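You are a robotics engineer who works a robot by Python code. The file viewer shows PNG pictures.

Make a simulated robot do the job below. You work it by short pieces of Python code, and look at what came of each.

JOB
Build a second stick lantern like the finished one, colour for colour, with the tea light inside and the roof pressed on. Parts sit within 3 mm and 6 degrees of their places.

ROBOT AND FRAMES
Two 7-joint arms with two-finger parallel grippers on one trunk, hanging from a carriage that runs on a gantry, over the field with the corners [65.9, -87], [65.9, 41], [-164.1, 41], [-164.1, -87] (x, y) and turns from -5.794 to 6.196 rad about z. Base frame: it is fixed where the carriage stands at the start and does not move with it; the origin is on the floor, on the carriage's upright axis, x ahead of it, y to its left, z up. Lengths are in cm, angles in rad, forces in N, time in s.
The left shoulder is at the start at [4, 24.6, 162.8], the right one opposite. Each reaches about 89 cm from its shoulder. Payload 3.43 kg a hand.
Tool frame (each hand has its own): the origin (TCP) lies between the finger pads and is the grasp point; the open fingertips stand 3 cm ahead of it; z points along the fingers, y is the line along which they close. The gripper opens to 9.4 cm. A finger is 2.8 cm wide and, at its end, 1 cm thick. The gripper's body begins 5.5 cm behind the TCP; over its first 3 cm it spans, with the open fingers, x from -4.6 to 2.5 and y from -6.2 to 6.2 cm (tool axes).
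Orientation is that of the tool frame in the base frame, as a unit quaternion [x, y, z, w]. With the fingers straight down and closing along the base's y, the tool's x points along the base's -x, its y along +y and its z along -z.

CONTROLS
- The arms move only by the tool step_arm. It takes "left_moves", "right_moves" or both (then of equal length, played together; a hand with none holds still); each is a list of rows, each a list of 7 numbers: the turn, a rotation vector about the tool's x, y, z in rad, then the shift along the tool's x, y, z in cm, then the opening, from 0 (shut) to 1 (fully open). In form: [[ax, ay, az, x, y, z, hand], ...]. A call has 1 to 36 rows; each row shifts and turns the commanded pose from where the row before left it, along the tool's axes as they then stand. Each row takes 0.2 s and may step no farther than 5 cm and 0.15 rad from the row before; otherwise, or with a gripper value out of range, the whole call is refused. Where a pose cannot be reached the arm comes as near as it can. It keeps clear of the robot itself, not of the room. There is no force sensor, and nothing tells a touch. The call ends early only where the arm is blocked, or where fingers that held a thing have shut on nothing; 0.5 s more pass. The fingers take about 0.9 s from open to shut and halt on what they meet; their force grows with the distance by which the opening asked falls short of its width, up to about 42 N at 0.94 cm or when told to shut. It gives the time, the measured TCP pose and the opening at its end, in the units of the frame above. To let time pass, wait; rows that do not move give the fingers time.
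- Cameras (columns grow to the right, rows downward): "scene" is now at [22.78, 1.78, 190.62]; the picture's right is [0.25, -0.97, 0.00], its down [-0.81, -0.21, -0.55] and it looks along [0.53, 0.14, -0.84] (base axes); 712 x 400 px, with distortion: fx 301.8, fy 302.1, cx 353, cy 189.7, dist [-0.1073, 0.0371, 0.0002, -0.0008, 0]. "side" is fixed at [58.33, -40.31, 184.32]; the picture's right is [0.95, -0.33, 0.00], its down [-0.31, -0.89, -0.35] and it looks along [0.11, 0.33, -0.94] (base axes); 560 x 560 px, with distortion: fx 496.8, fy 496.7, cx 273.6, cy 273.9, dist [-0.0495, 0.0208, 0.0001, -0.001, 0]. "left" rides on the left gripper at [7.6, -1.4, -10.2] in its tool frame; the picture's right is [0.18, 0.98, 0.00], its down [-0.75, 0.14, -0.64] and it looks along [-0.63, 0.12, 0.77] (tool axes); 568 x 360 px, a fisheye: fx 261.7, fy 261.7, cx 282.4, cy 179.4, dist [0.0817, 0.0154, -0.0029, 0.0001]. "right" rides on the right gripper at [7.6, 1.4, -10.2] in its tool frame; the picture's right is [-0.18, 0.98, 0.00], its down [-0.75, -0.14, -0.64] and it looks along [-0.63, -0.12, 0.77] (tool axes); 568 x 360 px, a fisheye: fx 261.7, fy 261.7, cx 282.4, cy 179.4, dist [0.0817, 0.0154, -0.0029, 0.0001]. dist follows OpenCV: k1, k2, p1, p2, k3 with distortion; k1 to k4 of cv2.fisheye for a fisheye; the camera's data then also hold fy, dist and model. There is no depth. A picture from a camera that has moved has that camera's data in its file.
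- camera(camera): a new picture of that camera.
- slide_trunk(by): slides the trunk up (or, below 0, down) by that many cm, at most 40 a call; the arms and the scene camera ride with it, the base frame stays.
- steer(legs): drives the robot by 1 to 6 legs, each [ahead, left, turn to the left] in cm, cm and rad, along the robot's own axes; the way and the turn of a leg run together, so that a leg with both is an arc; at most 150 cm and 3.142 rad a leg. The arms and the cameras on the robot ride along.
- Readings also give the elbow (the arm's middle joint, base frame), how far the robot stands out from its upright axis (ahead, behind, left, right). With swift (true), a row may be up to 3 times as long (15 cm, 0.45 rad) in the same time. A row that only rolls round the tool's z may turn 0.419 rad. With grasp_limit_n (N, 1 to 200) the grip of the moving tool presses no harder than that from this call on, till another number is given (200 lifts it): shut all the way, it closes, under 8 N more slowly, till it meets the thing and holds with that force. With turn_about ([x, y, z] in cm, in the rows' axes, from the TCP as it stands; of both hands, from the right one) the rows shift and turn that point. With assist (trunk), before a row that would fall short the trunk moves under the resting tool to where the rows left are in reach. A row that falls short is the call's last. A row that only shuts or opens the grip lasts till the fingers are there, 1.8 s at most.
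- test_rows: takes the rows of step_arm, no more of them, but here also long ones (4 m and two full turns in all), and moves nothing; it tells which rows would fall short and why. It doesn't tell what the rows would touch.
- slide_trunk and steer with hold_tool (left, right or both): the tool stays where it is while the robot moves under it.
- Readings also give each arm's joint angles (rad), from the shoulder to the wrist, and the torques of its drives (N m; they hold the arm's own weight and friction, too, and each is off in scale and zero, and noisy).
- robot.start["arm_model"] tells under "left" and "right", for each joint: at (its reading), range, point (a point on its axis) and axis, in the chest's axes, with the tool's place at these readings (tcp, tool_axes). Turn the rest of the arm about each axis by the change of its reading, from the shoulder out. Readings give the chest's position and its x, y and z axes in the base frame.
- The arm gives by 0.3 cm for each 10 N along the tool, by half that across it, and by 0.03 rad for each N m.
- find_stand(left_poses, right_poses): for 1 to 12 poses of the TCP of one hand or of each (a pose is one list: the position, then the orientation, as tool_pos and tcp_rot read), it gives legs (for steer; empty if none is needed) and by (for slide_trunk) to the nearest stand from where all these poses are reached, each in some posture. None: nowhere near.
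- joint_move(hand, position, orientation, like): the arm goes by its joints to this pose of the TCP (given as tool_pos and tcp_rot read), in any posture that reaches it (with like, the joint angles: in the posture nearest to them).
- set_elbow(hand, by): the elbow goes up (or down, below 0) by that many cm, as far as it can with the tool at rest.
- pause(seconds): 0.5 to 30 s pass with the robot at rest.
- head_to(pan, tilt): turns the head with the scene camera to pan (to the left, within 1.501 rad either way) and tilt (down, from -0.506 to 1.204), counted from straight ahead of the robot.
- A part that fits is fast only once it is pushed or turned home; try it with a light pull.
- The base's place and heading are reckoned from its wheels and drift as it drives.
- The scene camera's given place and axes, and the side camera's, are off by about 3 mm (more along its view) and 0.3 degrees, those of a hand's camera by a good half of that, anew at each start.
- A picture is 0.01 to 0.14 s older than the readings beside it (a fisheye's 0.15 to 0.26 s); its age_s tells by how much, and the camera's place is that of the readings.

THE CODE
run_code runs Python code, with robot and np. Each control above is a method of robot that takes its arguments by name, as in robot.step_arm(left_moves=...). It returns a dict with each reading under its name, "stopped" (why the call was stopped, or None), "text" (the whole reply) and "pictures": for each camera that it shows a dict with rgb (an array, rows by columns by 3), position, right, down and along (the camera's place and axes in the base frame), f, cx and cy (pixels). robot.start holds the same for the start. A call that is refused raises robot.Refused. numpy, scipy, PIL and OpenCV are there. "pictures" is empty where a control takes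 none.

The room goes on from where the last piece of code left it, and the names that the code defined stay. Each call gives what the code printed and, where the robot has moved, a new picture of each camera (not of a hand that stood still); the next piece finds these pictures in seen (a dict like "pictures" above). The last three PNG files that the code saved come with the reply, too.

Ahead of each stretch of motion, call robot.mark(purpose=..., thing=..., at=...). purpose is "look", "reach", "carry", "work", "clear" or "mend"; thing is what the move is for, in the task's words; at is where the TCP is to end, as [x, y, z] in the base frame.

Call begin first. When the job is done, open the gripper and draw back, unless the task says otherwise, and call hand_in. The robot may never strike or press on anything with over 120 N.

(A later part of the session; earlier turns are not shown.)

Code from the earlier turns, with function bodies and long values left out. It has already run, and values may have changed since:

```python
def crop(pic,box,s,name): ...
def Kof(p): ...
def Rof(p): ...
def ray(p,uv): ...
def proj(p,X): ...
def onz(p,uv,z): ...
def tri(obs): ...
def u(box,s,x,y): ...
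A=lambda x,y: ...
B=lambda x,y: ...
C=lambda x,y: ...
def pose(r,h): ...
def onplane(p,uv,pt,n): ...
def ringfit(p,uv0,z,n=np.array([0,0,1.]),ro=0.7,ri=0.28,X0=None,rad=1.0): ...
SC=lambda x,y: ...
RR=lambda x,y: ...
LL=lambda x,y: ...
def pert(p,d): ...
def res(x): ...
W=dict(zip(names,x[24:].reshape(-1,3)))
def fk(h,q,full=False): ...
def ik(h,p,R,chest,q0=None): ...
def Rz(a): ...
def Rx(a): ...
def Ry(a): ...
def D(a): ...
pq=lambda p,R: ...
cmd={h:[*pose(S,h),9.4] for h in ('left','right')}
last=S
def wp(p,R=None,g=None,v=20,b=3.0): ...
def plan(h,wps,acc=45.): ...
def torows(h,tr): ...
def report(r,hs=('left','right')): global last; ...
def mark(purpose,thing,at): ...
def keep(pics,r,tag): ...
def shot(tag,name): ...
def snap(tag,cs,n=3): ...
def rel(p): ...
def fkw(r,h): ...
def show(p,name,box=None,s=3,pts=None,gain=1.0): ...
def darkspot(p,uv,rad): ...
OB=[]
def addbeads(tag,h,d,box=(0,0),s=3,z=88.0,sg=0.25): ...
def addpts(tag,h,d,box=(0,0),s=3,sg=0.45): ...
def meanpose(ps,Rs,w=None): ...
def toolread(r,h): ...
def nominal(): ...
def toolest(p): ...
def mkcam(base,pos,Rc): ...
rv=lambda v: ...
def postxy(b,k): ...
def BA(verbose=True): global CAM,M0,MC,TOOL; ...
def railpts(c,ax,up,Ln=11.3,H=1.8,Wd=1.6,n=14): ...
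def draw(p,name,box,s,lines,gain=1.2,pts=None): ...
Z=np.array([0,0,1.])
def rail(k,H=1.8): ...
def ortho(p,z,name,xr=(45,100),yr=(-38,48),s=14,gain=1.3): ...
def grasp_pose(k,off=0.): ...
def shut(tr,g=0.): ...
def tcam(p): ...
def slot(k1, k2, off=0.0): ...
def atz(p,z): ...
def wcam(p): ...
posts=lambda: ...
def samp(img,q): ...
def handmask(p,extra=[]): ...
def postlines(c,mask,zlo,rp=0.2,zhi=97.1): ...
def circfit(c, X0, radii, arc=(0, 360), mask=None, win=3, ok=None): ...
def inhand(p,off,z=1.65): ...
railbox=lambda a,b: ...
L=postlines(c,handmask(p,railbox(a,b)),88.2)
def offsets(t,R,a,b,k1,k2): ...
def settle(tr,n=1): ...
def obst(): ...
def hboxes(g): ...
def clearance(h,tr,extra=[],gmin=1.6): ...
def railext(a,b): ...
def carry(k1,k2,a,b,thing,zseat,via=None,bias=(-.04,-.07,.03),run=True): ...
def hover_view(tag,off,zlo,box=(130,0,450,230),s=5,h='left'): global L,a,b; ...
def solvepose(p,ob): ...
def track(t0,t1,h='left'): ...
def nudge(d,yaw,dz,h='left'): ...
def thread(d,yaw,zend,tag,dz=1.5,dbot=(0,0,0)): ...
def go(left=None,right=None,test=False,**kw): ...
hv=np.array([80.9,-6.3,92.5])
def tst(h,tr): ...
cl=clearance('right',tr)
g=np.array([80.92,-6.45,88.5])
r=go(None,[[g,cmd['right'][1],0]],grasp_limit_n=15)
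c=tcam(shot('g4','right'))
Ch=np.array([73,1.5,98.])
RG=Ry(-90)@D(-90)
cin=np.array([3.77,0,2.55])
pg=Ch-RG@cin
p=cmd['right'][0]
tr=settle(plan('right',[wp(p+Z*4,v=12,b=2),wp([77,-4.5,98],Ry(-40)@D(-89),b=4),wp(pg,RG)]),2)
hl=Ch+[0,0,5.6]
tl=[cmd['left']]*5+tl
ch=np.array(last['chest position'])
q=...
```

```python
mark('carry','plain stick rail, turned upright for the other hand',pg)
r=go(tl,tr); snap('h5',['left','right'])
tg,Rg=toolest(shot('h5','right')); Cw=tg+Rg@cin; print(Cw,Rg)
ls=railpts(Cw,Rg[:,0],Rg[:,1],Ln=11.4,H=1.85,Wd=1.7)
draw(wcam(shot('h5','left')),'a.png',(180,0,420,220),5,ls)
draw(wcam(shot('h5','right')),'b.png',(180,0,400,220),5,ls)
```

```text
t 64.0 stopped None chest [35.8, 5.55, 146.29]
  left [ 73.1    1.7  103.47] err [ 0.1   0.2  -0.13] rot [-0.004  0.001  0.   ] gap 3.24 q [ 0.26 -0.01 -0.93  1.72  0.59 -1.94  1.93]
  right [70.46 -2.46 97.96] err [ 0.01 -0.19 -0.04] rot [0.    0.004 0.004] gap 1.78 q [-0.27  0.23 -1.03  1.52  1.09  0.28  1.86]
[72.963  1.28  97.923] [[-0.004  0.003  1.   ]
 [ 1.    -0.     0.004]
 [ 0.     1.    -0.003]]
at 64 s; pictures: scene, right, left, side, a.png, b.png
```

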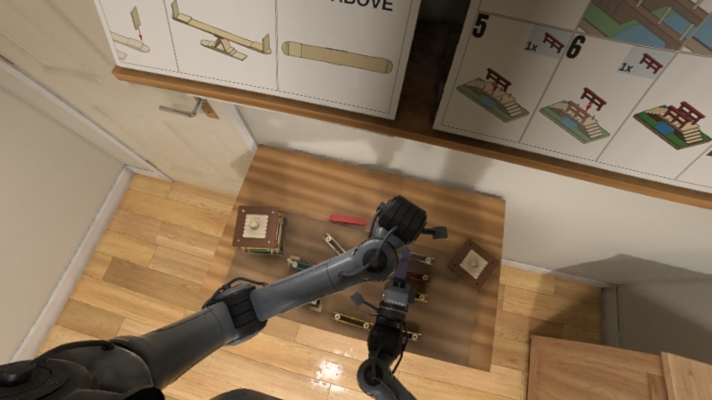

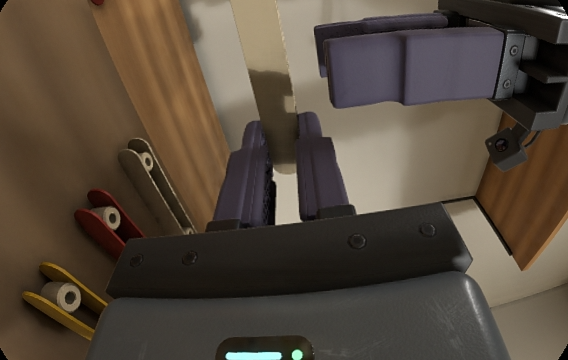

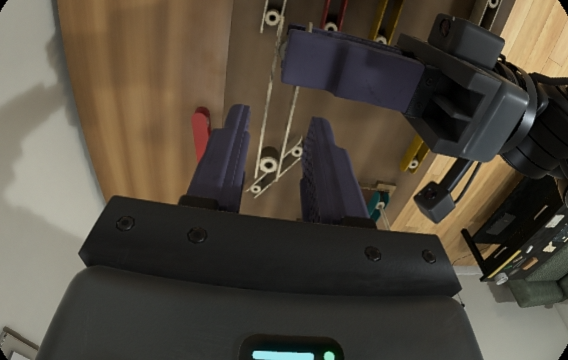

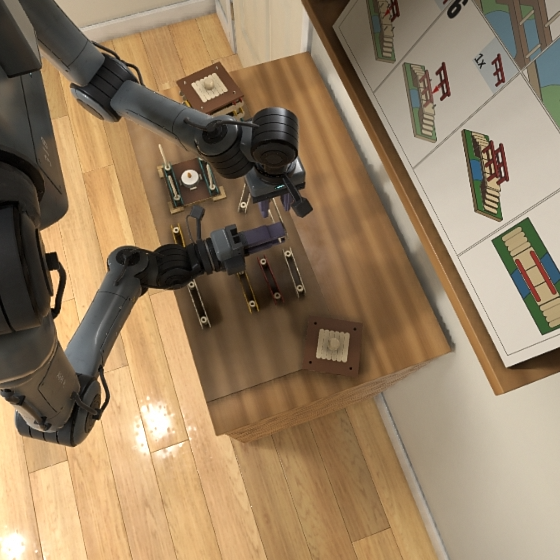

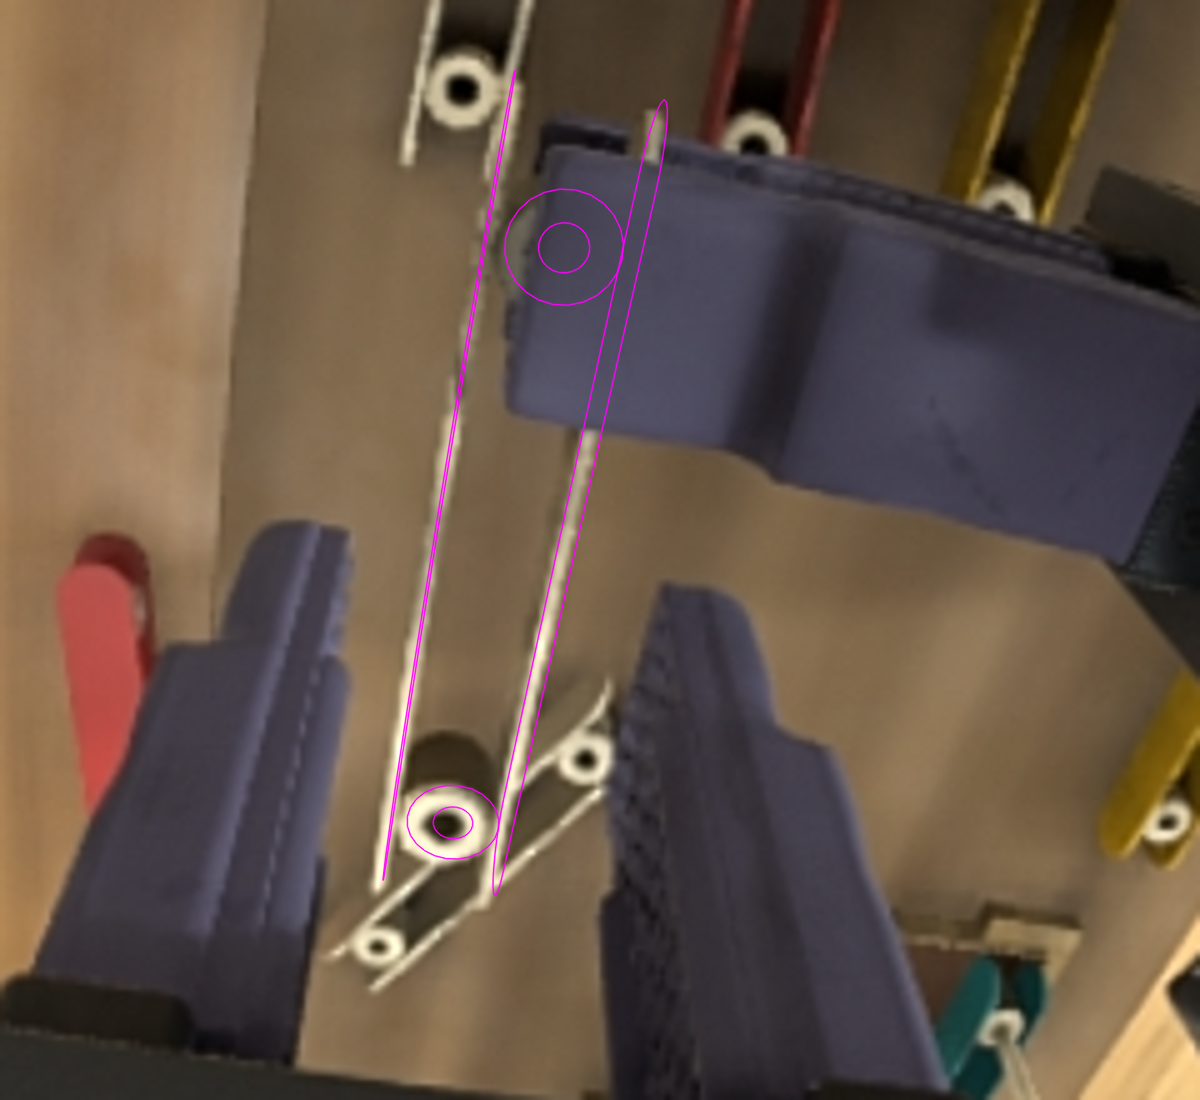

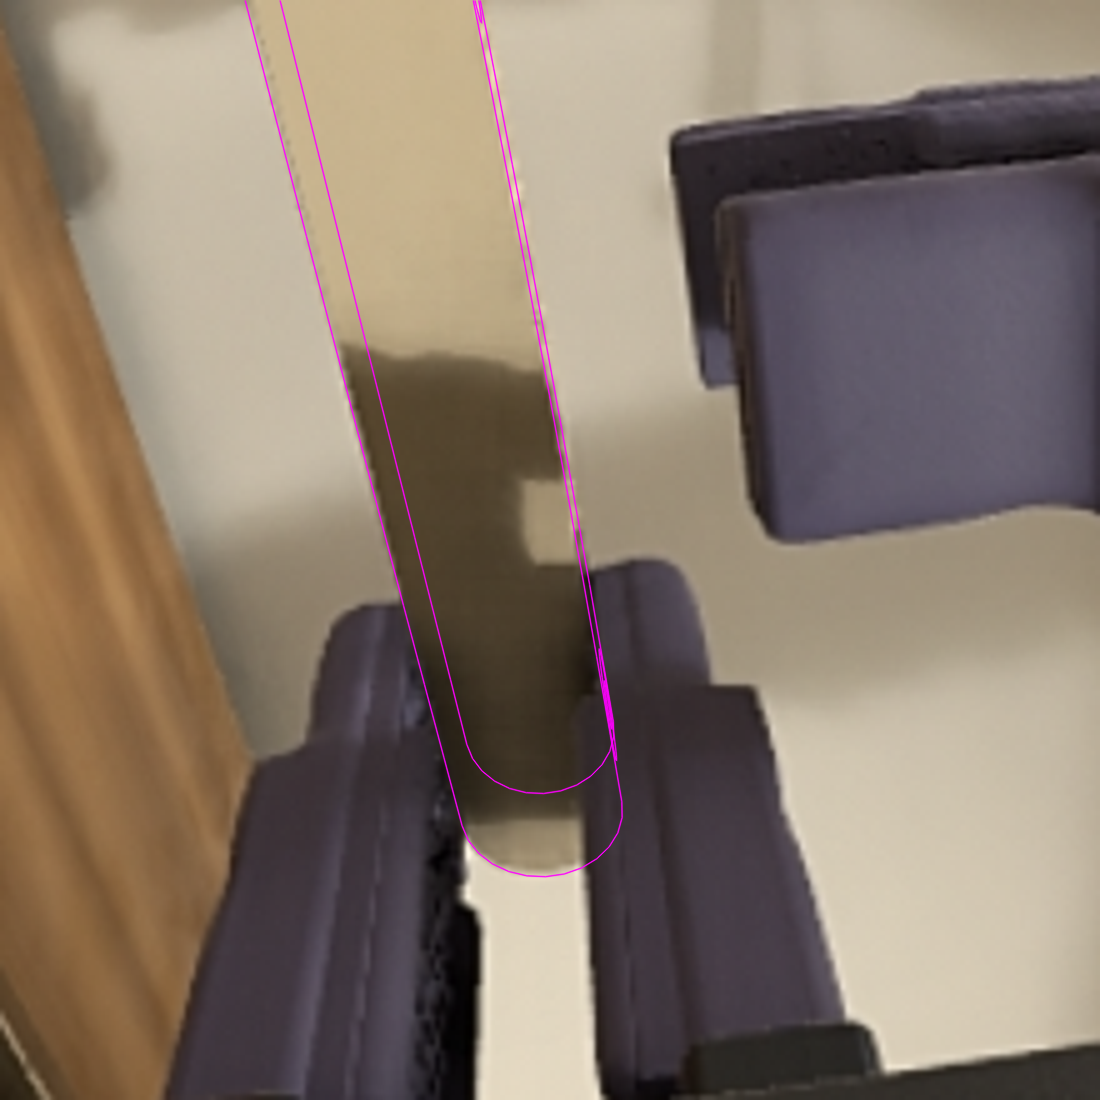

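```python
print(toolest(shot('h5','left'))[0])
g=np.array([72.98,1.4,100.45]); mark('reach','plain stick rail held by the right hand',g)
r=go(settle(plan('left',[wp(g,D(90.1),3.0,v=5)]),2))
snap('k5',['left'],2); c=tcam(shot('k5','left')); print(circfit(c,[-3.9,0,1.55],[(.29,1),(.63,-1)],win=4))
draw(c,'a.png',(180,0,420,230),5,railpts(np.array([0.1,0,2.47]),np.array([1.,0,0]),-Z,Ln=11.4,H=1.85,Wd=1.55))
```

```text
[ 73.038   1.7   103.421]
t 65.3 stopped None chest [35.81, 5.54, 146.29]
  left [ 73.03   1.35 100.36] err [ 0.05 -0.05 -0.09] rot [-0.004  0.004 -0.002] gap 2.96 q [ 0.22 -0.03 -0.91  1.65  0.6  -1.85  1.9 ]
(array([-3.923, -0.077,  1.55 ]), array([0.302, 0.617]), 88)
at 65 s; pictures: scene, left, side, a.png
```

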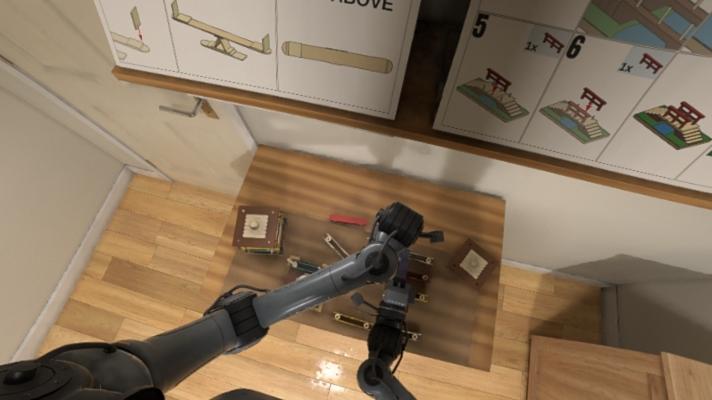

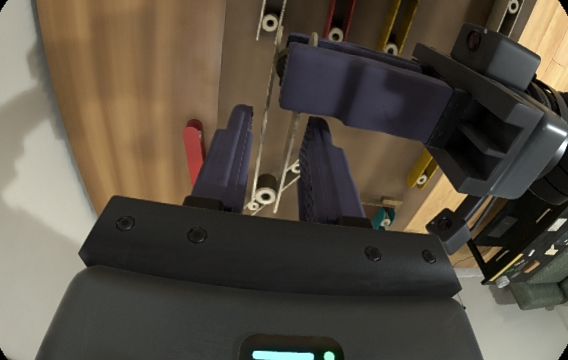

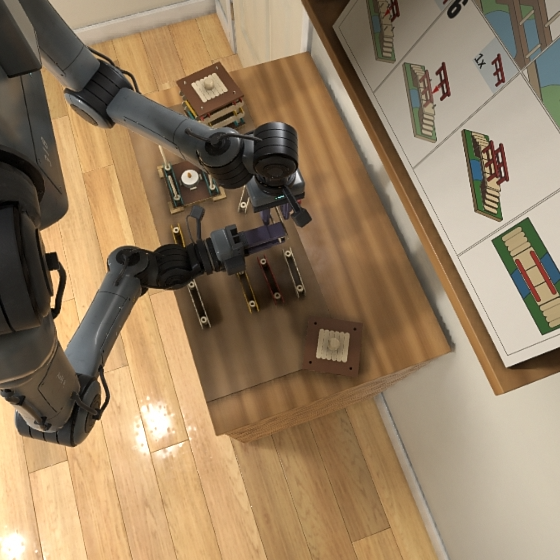

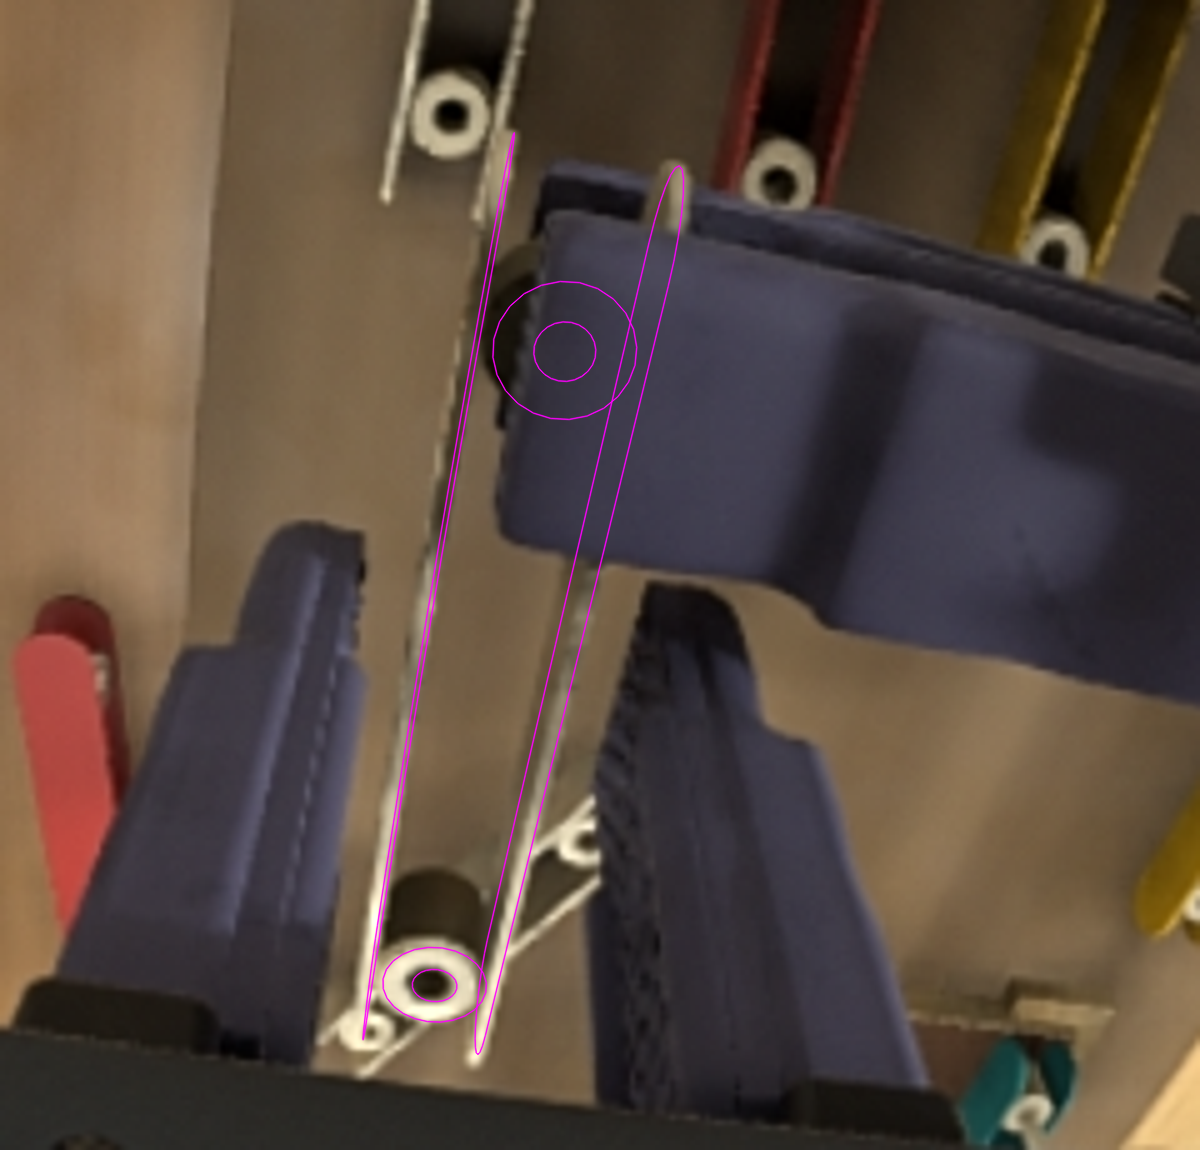

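```python
r=go([[*cmd['left'][:2],0]],grasp_limit_n=15); assert 1.4<r['left_finger_gap']<1.85
mark('clear','plain stick rail',[70,-33,100])
r=go(None,settle([[*cmd['right'][:2],3.4]],1))
snap('g5',['left'],2); a,b=inhand(shot('g5','left'),-0.1,1.55)
c=tcam(shot('g5','left')); draw(c,'a.png',(180,0,420,230),5,railpts((a+b)/2+[0,0,.92],a-b,-Z,Ln=11.4,H=1.85,Wd=1.55))
```

```text
t 67.0 stopped None chest [35.8, 5.55, 146.29]
  left [ 73.03   1.36 100.36] err [ 0.05 -0.04 -0.09] rot [-0.004  0.004 -0.002] gap 1.68 q [ 0.22 -0.03 -0.91  1.65  0.6  -1.85  1.9 ]
t 68.0 stopped None chest [35.8, 5.55, 146.29]
  right [70.45 -2.46 97.95] err [ 0.   -0.19 -0.05] rot [0.    0.004 0.004] gap 3.39 q [-0.27  0.23 -1.03  1.52  1.09  0.28  1.86]
in hand [3.996 0.067 1.582] [-4.004 -0.017  1.582] radii [0.271 0.664] [0.285 0.595]
at 68 s; pictures: scene, right, left, side, a.png
```

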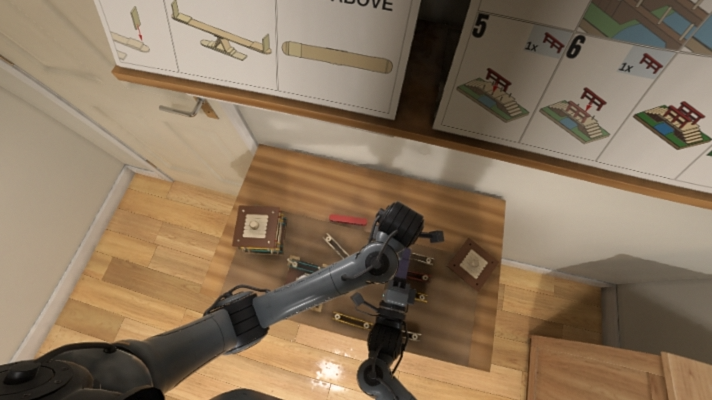

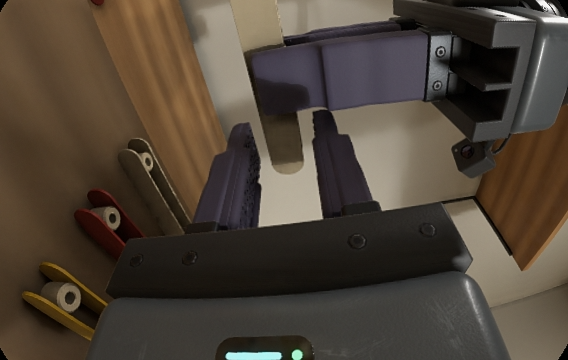

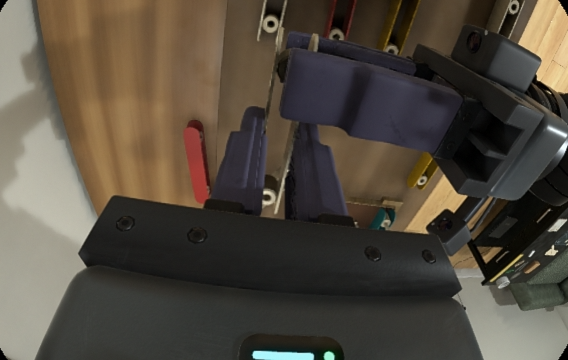

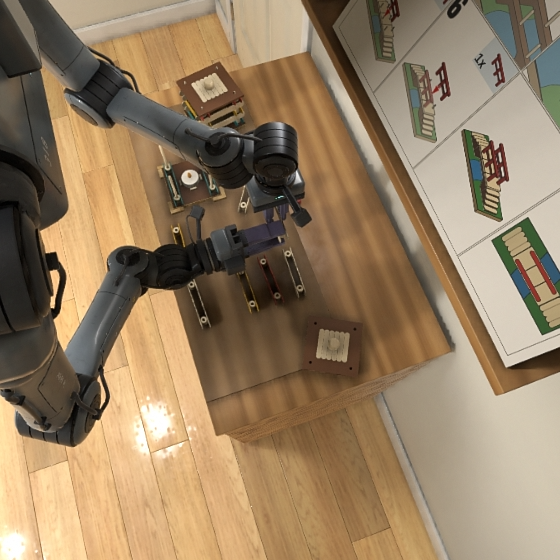

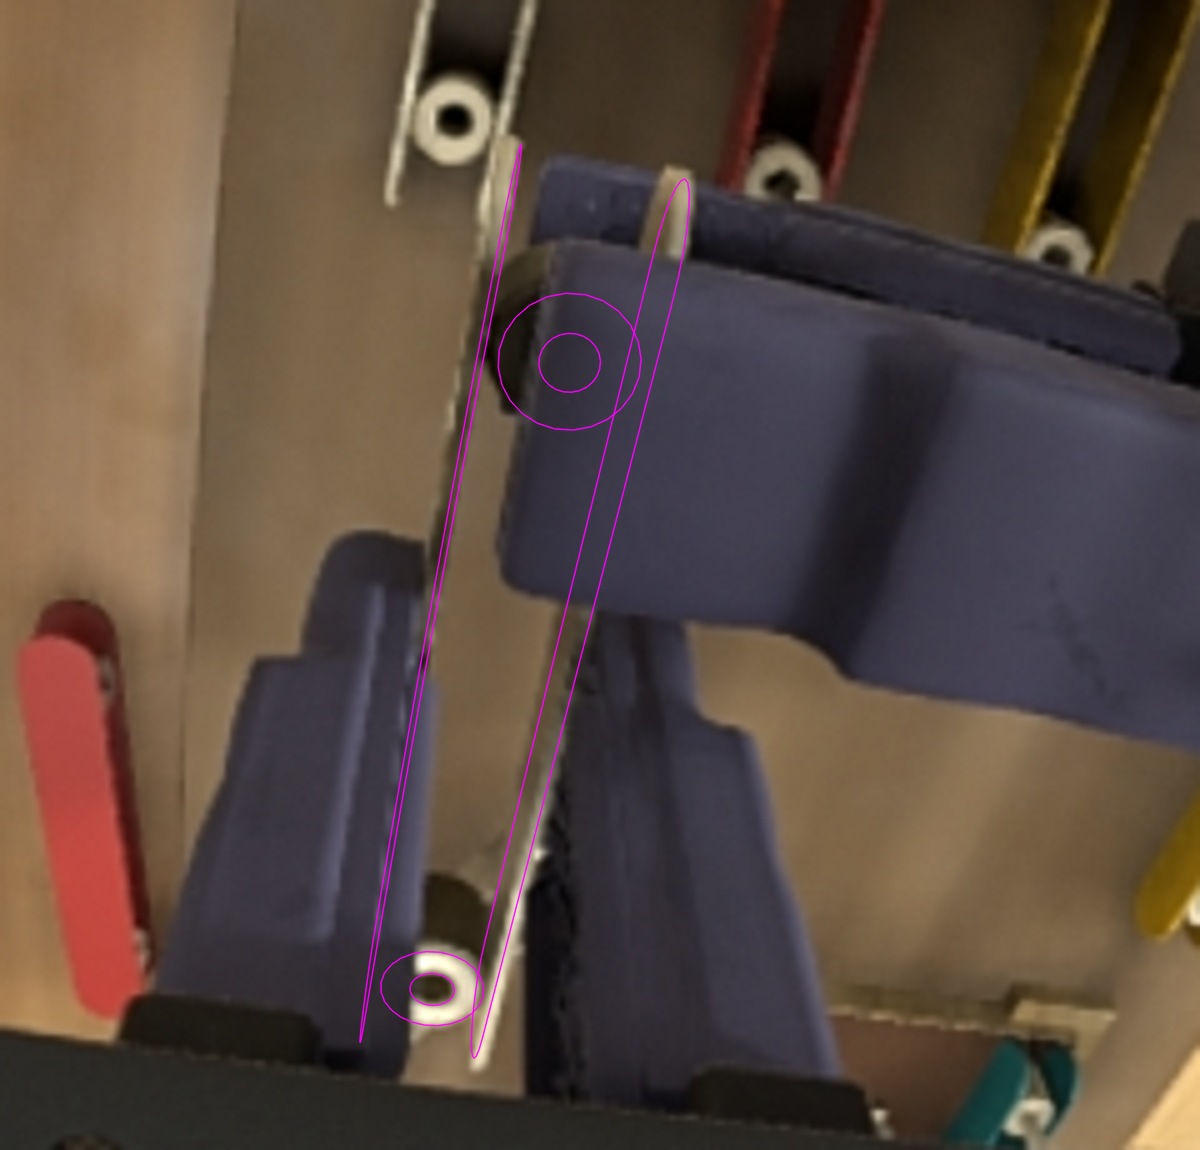

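```python
a=np.array([4.08,0,1.55]); b=a-[8,0,0]
q,R=slot('p2','p3',4-a[0]); q=atz(q,101.95); p=cmd['left'][0]
tl=settle(plan('left',[wp(p+[0,4,0],b=2),wp([70,12,103],D(60),b=4),wp(q,R)]),3)
p2=cmd['right'][0]
tr=plan('right',[wp(p2+[0,-6,0],b=2),wp([70,-33,99],D(-84),2.8)])
cl=clearance('left',tl,railext(a,b)); assert cl.min()>.45
mark('carry','plain stick rail',atz(q,92.5))
r=go(tl,tr)
hover_view('h6',4-a[0],89.8); offsets(*toolest(shot('h6','left')),a,b,'p2','p3')
```

```text
left clearance [11.6 10.1  9.1  8.4  7.3  5.8  4.3  2.5  1.4  1.2  1.2  1.7  0.8  0.7  0.6  0.6  0.6  0.6]
Traceback (most recent call last):
  File "code47", line 9, in <module>
    r=go(tl,tr)
  File "code36", line 11, in go
    assert 'every row is in reach' in tx, tx
           ^^^^^^^^^^^^^^^^^^^^^^^^^^^^^
AssertionError: right hand would fall short: row 13, 14, 15 (row 13: joint 5, 7 at its end (1 is at the shoulder); short by 2.0 cm and 0.14 rad; another posture of the arm reaches the last pose; with assist the robot looks for a place from which the rows are in reach)
at 68 s; pictures: scene, side
```

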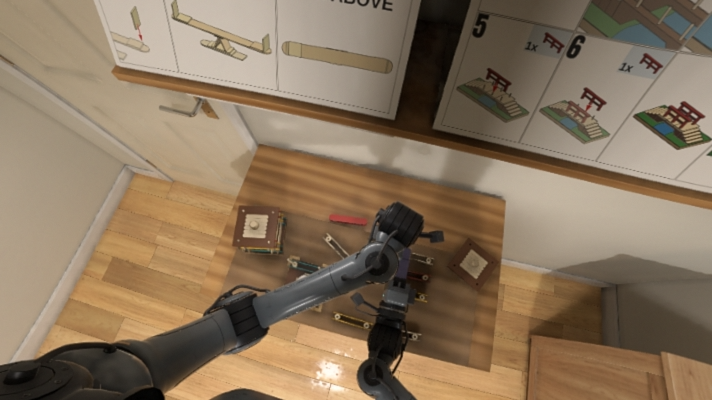

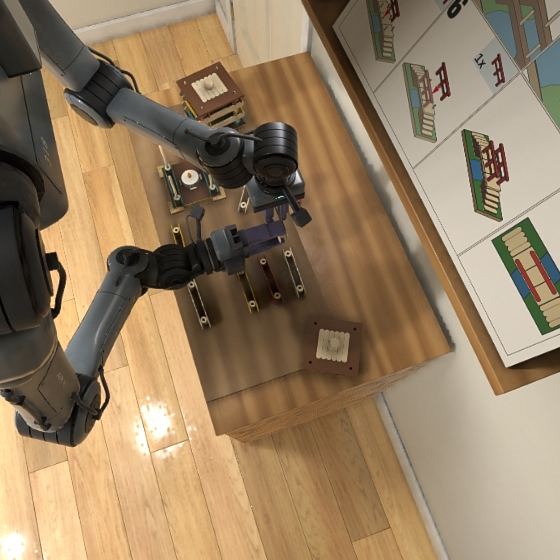

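```python
redh=np.array([81.3,10.2,92.5])
for nm,(pw,Rw) in dict(a=([76,-33,98],Ry(-45)@D(-90)),b=([76,-33,98],Ry(-30)@D(-84)),c=([78,-32,97],D(-70)),d=([76,-33,98],Ry(-60)@D(-90))).items():
    w=[wp(p2+[0,-6,0],b=2),wp(pw,Rw,2.8,b=0)]
    print(nm,end=' '); tst('right',plan('right',w+[wp(redh+Z*3,D(-84),b=3),wp(atz(redh,88.5))]))
```

```text
a 23 right hand would fall short: row 15, 16, 17, 18, 19, 20, 21, 22, 23 (row 15: the arm would meet the other arm; short by 1.9 cm and 0.035 rad; the last pose is in reach with the trunk moved by -25.0 cm; with assist the robot looks 
b 24 right hand would fall short: row 16, 17, 18, 19, 20, 21, 22, 23, 24 (row 16: the arm would meet the other arm; short by 2.3 cm and 0.035 rad; the last pose is in reach with the trunk moved by -25.0 cm; with assist the robot looks 
c 28 right hand would fall short: row 14, 15, 16, 17, 18, 19, 20, 21, 22, 23, 24, 25 (row 14: joint 5, 7 at its end (1 is at the shoulder); short by 1.0 cm and 0.07 rad; the last pose is in reach with the trunk moved by -25.0 cm; with 
d 23 right hand would fall short: row 15, 16, 17, 18, 19, 20, 21, 22 (row 15: the arm would meet the other arm; short by 0.6 cm and 0.017 rad; the last pose is in reach with the trunk moved by -25.0 cm; with assist the robot looks for
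at 68 s; pictures: scene, side
```

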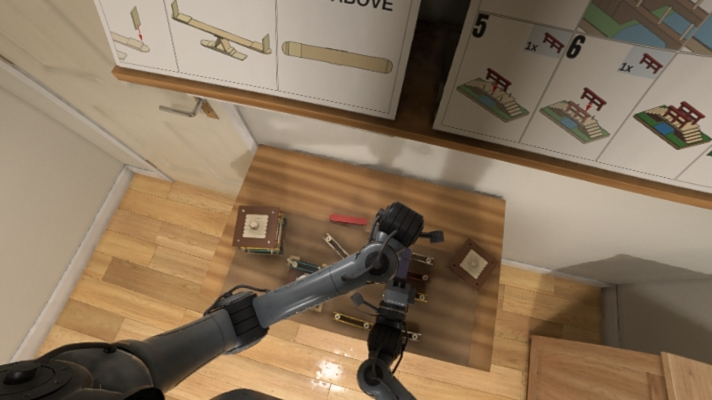

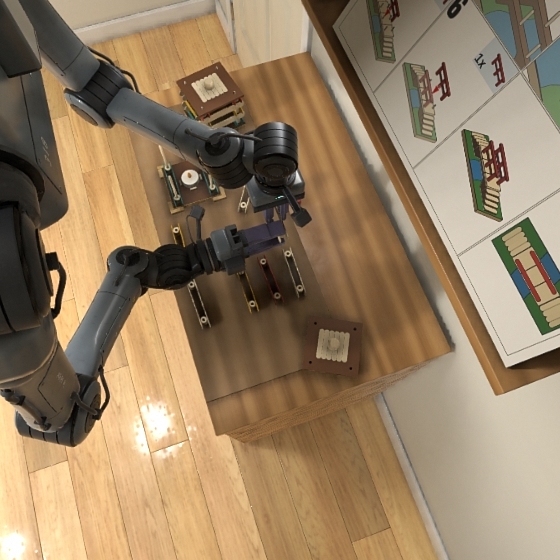

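```python
tr=plan('right',[wp(p2+[0,-6,0],b=2),wp([76,-32,98],Ry(-50)@D(-90),2.8)])
r=go(tl,tr)
hover_view('h6',4-a[0],89.8); offsets(*toolest(shot('h6','left')),a,b,'p2','p3')
```

```text
t 71.7 stopped None chest [35.8, 5.55, 146.26]
  left [ 59.98  24.93 101.97] err [-0.075  0.012  0.02 ] rot [-0.004 -0.004  0.002] gap 1.68 q [-0.49  0.29 -0.36  2.35  0.32 -1.8   0.14]
  right [ 76.09 -32.35  98.06] err [ 0.09 -0.35  0.06] rot [-0.003  0.002 -0.001] gap 2.78 q [-0.28  1.17 -0.66  1.96  0.31 -0.53  2.64]
in hand [ 4.189 -0.061  1.357] [-3.811 -0.069  1.357] radii [0.294 0.64 ] [0.314 0.609]
{'p1top': [89.0, 197.0], 'p2top': [808.0, 289.0], 'p3top': [693.0, 859.0], 'p4top': [139.0, 779.0], 'c1': [268.0, -5.0], 'c2': [890.0, 83.0], 'c3': [764.0, 612.0], 'c4': [266.0, 541.0], 'kxm': [550.0, 210.0], 'kym': [417.0, 315.0], 'kyp': [660.0, 351.0], 'kxp': [525.0, 447.0]}
p2 tip - hole [ 0.154  0.089 -0.995]
p3 tip - hole [ 0.156  0.082 -1.014]
shift [0.155 0.085 0.   ] yaw -0.0008450386330984912
at 72 s; pictures: scene, right, left, side, a.png
```

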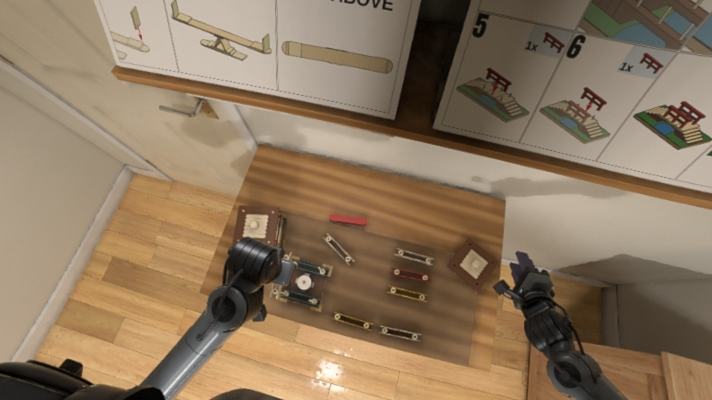

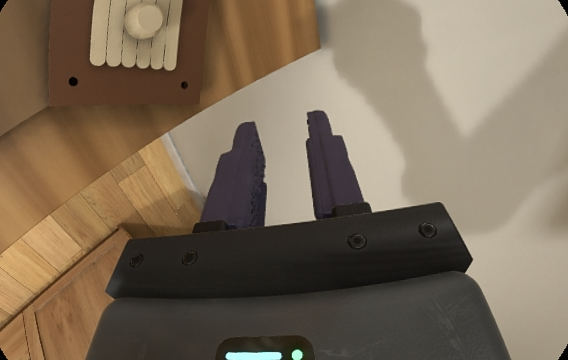

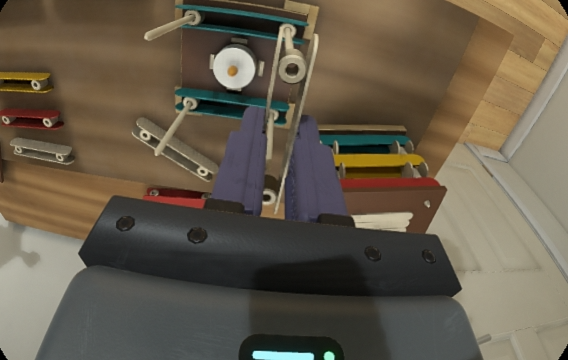

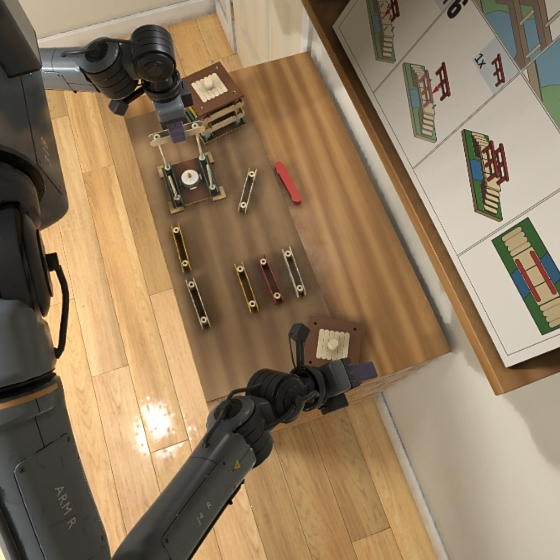

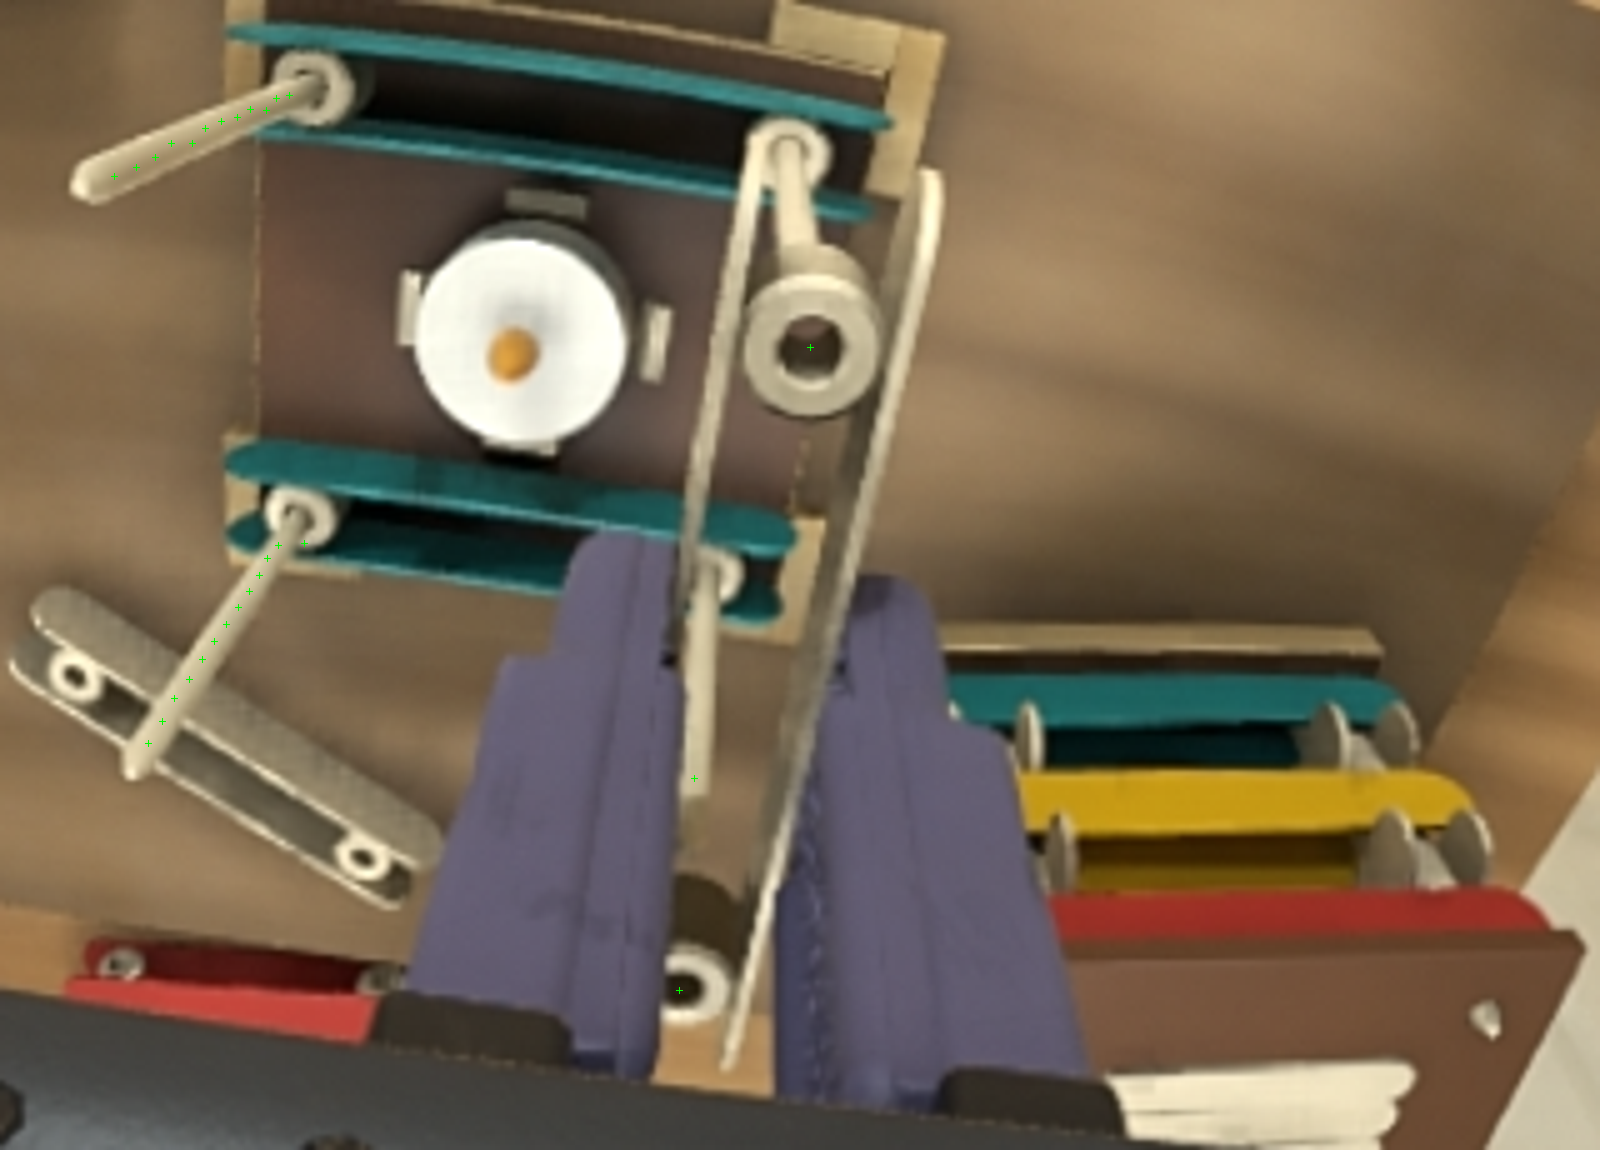

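```python
def register(tag,pts,bd={},box=(130,0),s=5,h='left'):
    OB[:]=[o for o in OB if o[:2]!=(tag,h)]
    for k,xy in (pts.items() if isinstance(pts,dict) else pts): OB.append((tag,h,k,u(box,s,*xy),.3 if k.endswith('top') else .45))
    for l in L: OB.append((tag,h,l[0],l[1],.9))
    p=shot(tag,h); c=wcam(p)
    for k in bd:
        uv=proj(c,W[k]); cc,r_=ringfit(p,uv,88.,ro=.63); cc,r_=ringfit(p,cc,88.,ro=.63); print(k,cc-uv,r_); OB.append((tag,h,k,cc,.3))
    return solvepose(p,[o for o in OB if o[:2]==(tag,h)])
T=register('h6',dict(p1top=(81,186),p4top=(134,772),c2=(885,77),kxm=(546,204),kyp=(658,344),p2line=(795,225)),['n3a','n3b','y2a','r1a'])
d,yaw=offsets(*T,a,b,'p2','p3')
print('cabinet',tri([(CAM['s0','scene'],np.array([610,311.])),(shot('s3','scene'),np.array([657,346.]))]),tri([(CAM['s0','scene'],np.array([610,311.])),(shot('s1','scene'),np.array([644,301.]))]),last['right_elbow'])
c=tcam(shot('h6','left')); draw(c,'a.png',(230,10,350,230),5,railpts((a+b)/2+[0,0,.92],a-b,-Z,Ln=11.4,H=1.85,Wd=1.55)+[q+[0,0,1.85]+.63*np.c_[np.cos(np.linspace(0,6.3,50)),np.sin(np.linspace(0,6.3,50)),np.zeros(50)] for q in(a,b)])
```

```text
n3a [-0.519 -0.949] [0.27  0.722]
n3b [-0.593 -0.992] [0.267 0.674]
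y2a [-0.852 -0.826] [0.26  0.656]
r1a [-0.774 -0.837] [0.267 0.715]
pose corr [ 0.    -0.    -0.     0.109  0.089  0.02 ] res [ 0.4  0.4 -1.1 -0.1  0.2 -0.9 -0.2 -0.6 -0.9  0.   0.4  0.3  0.7 -0.8  0.7  0.3  0.8  0.7 -0.9  0.7 -0.7 -0.9 -0.8 -0.3 -3.4  0.8  1.1  0.5  0.4  0.5  0.4
  0.6  0.6  0.5  1.   0.5  0.4 -0.6  0.1 -0.6  0.   0.3 -0.2  0.2  0. ]
p2 tip - hole [ 0.044 -0.003 -1.014]
p3 tip - hole [ 0.046 -0.007 -1.036]
shift [ 0.045 -0.005  0.   ] yaw -0.00047441718274158053
cabinet (array([ 67.815, -92.002,  72.441]), [array([ 0.1, -0. ]), array([-0.2,  0. ])]) (array([ 66.352, -88.06 ,  77.091]), [array([-0.7, -1. ]), array([0.9, 1.2])]) [37.74, -49.52, 131.09]
at 72 s; pictures: a.png
```

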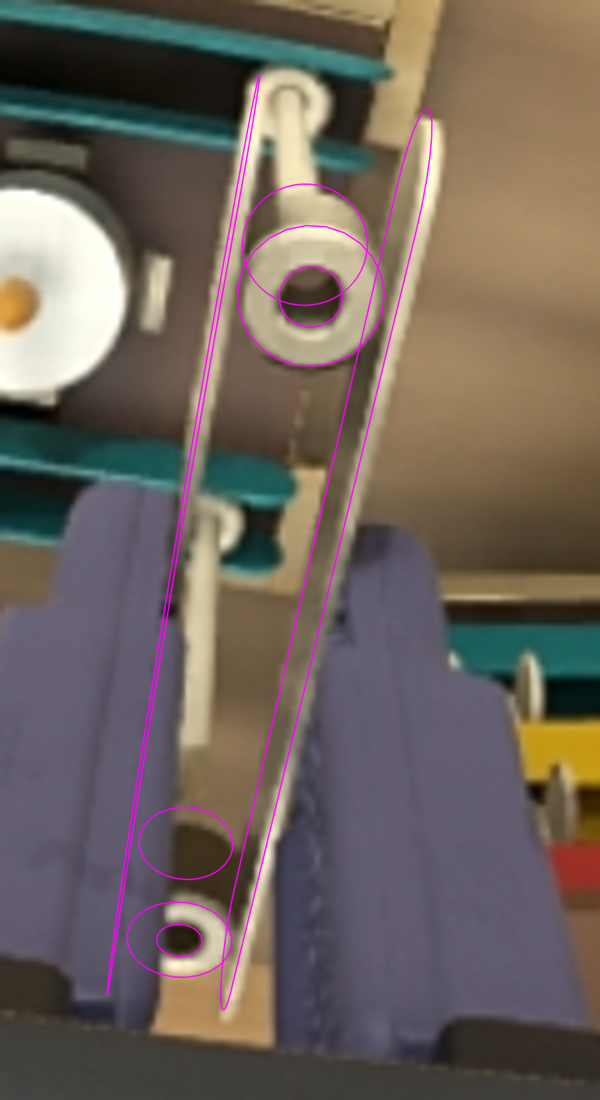

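```python
ok=thread(np.array([.02,-.02,0]),0,92.5,'i6',dz=2.1)
if ok:
    p,R,_=cmd['left']; mark('clear','plain stick rail',atz(p,103)); go(settle([[p,R,2.6]],1))
    snap('d6',['left']); c=wcam(shot('d6','left'))
    ring=lambda X,r:X+r*np.c_[np.cos(np.linspace(0,6.3,50)),np.sin(np.linspace(0,6.3,50)),np.zeros(50)]
    draw(c,'a.png',(60,0,380,240),5,[ring(atz(W[k+'top'],z),.63) for k,z in(('p1',89.15),('p4',89.15),('p2',91.0),('p3',91.0))])
```

```text
t 73.1 stopped None chest [35.8, 5.55, 146.26]
  left [60.03 25.03 99.66] err [-0.045  0.132 -0.19 ] rot [-0.004 -0.002  0.004] gap 1.68 q [-0.5   0.27 -0.35  2.29  0.33 -1.74  0.12]
in hand [ 4.187 -0.061  1.362] [-3.813 -0.084  1.362] radii [0.291 0.645] [0.313 0.621]
shift px [np.float64(0.022532985687638663), np.float64(0.2550264358731797)] ez -0.19000000000001194
t 74.9 stopped None chest [35.81, 5.55, 146.27]
  left [60.17 25.05 92.55] err [0.095 0.152 0.05 ] rot [-0.004 -0.002  0.002] gap 1.68 q [-0.52  0.17 -0.3   2.09  0.33 -1.54  0.02]
t 75.6 stopped None chest [35.8, 5.55, 146.26]
  left [60.12 25.   92.42] err [ 0.045  0.102 -0.08 ] rot [-0.002 -0.002  0.002] gap 2.64 q [-0.52  0.16 -0.3   2.08  0.32 -1.54  0.02]
at 76 s; pictures: scene, left, side, a.png
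```

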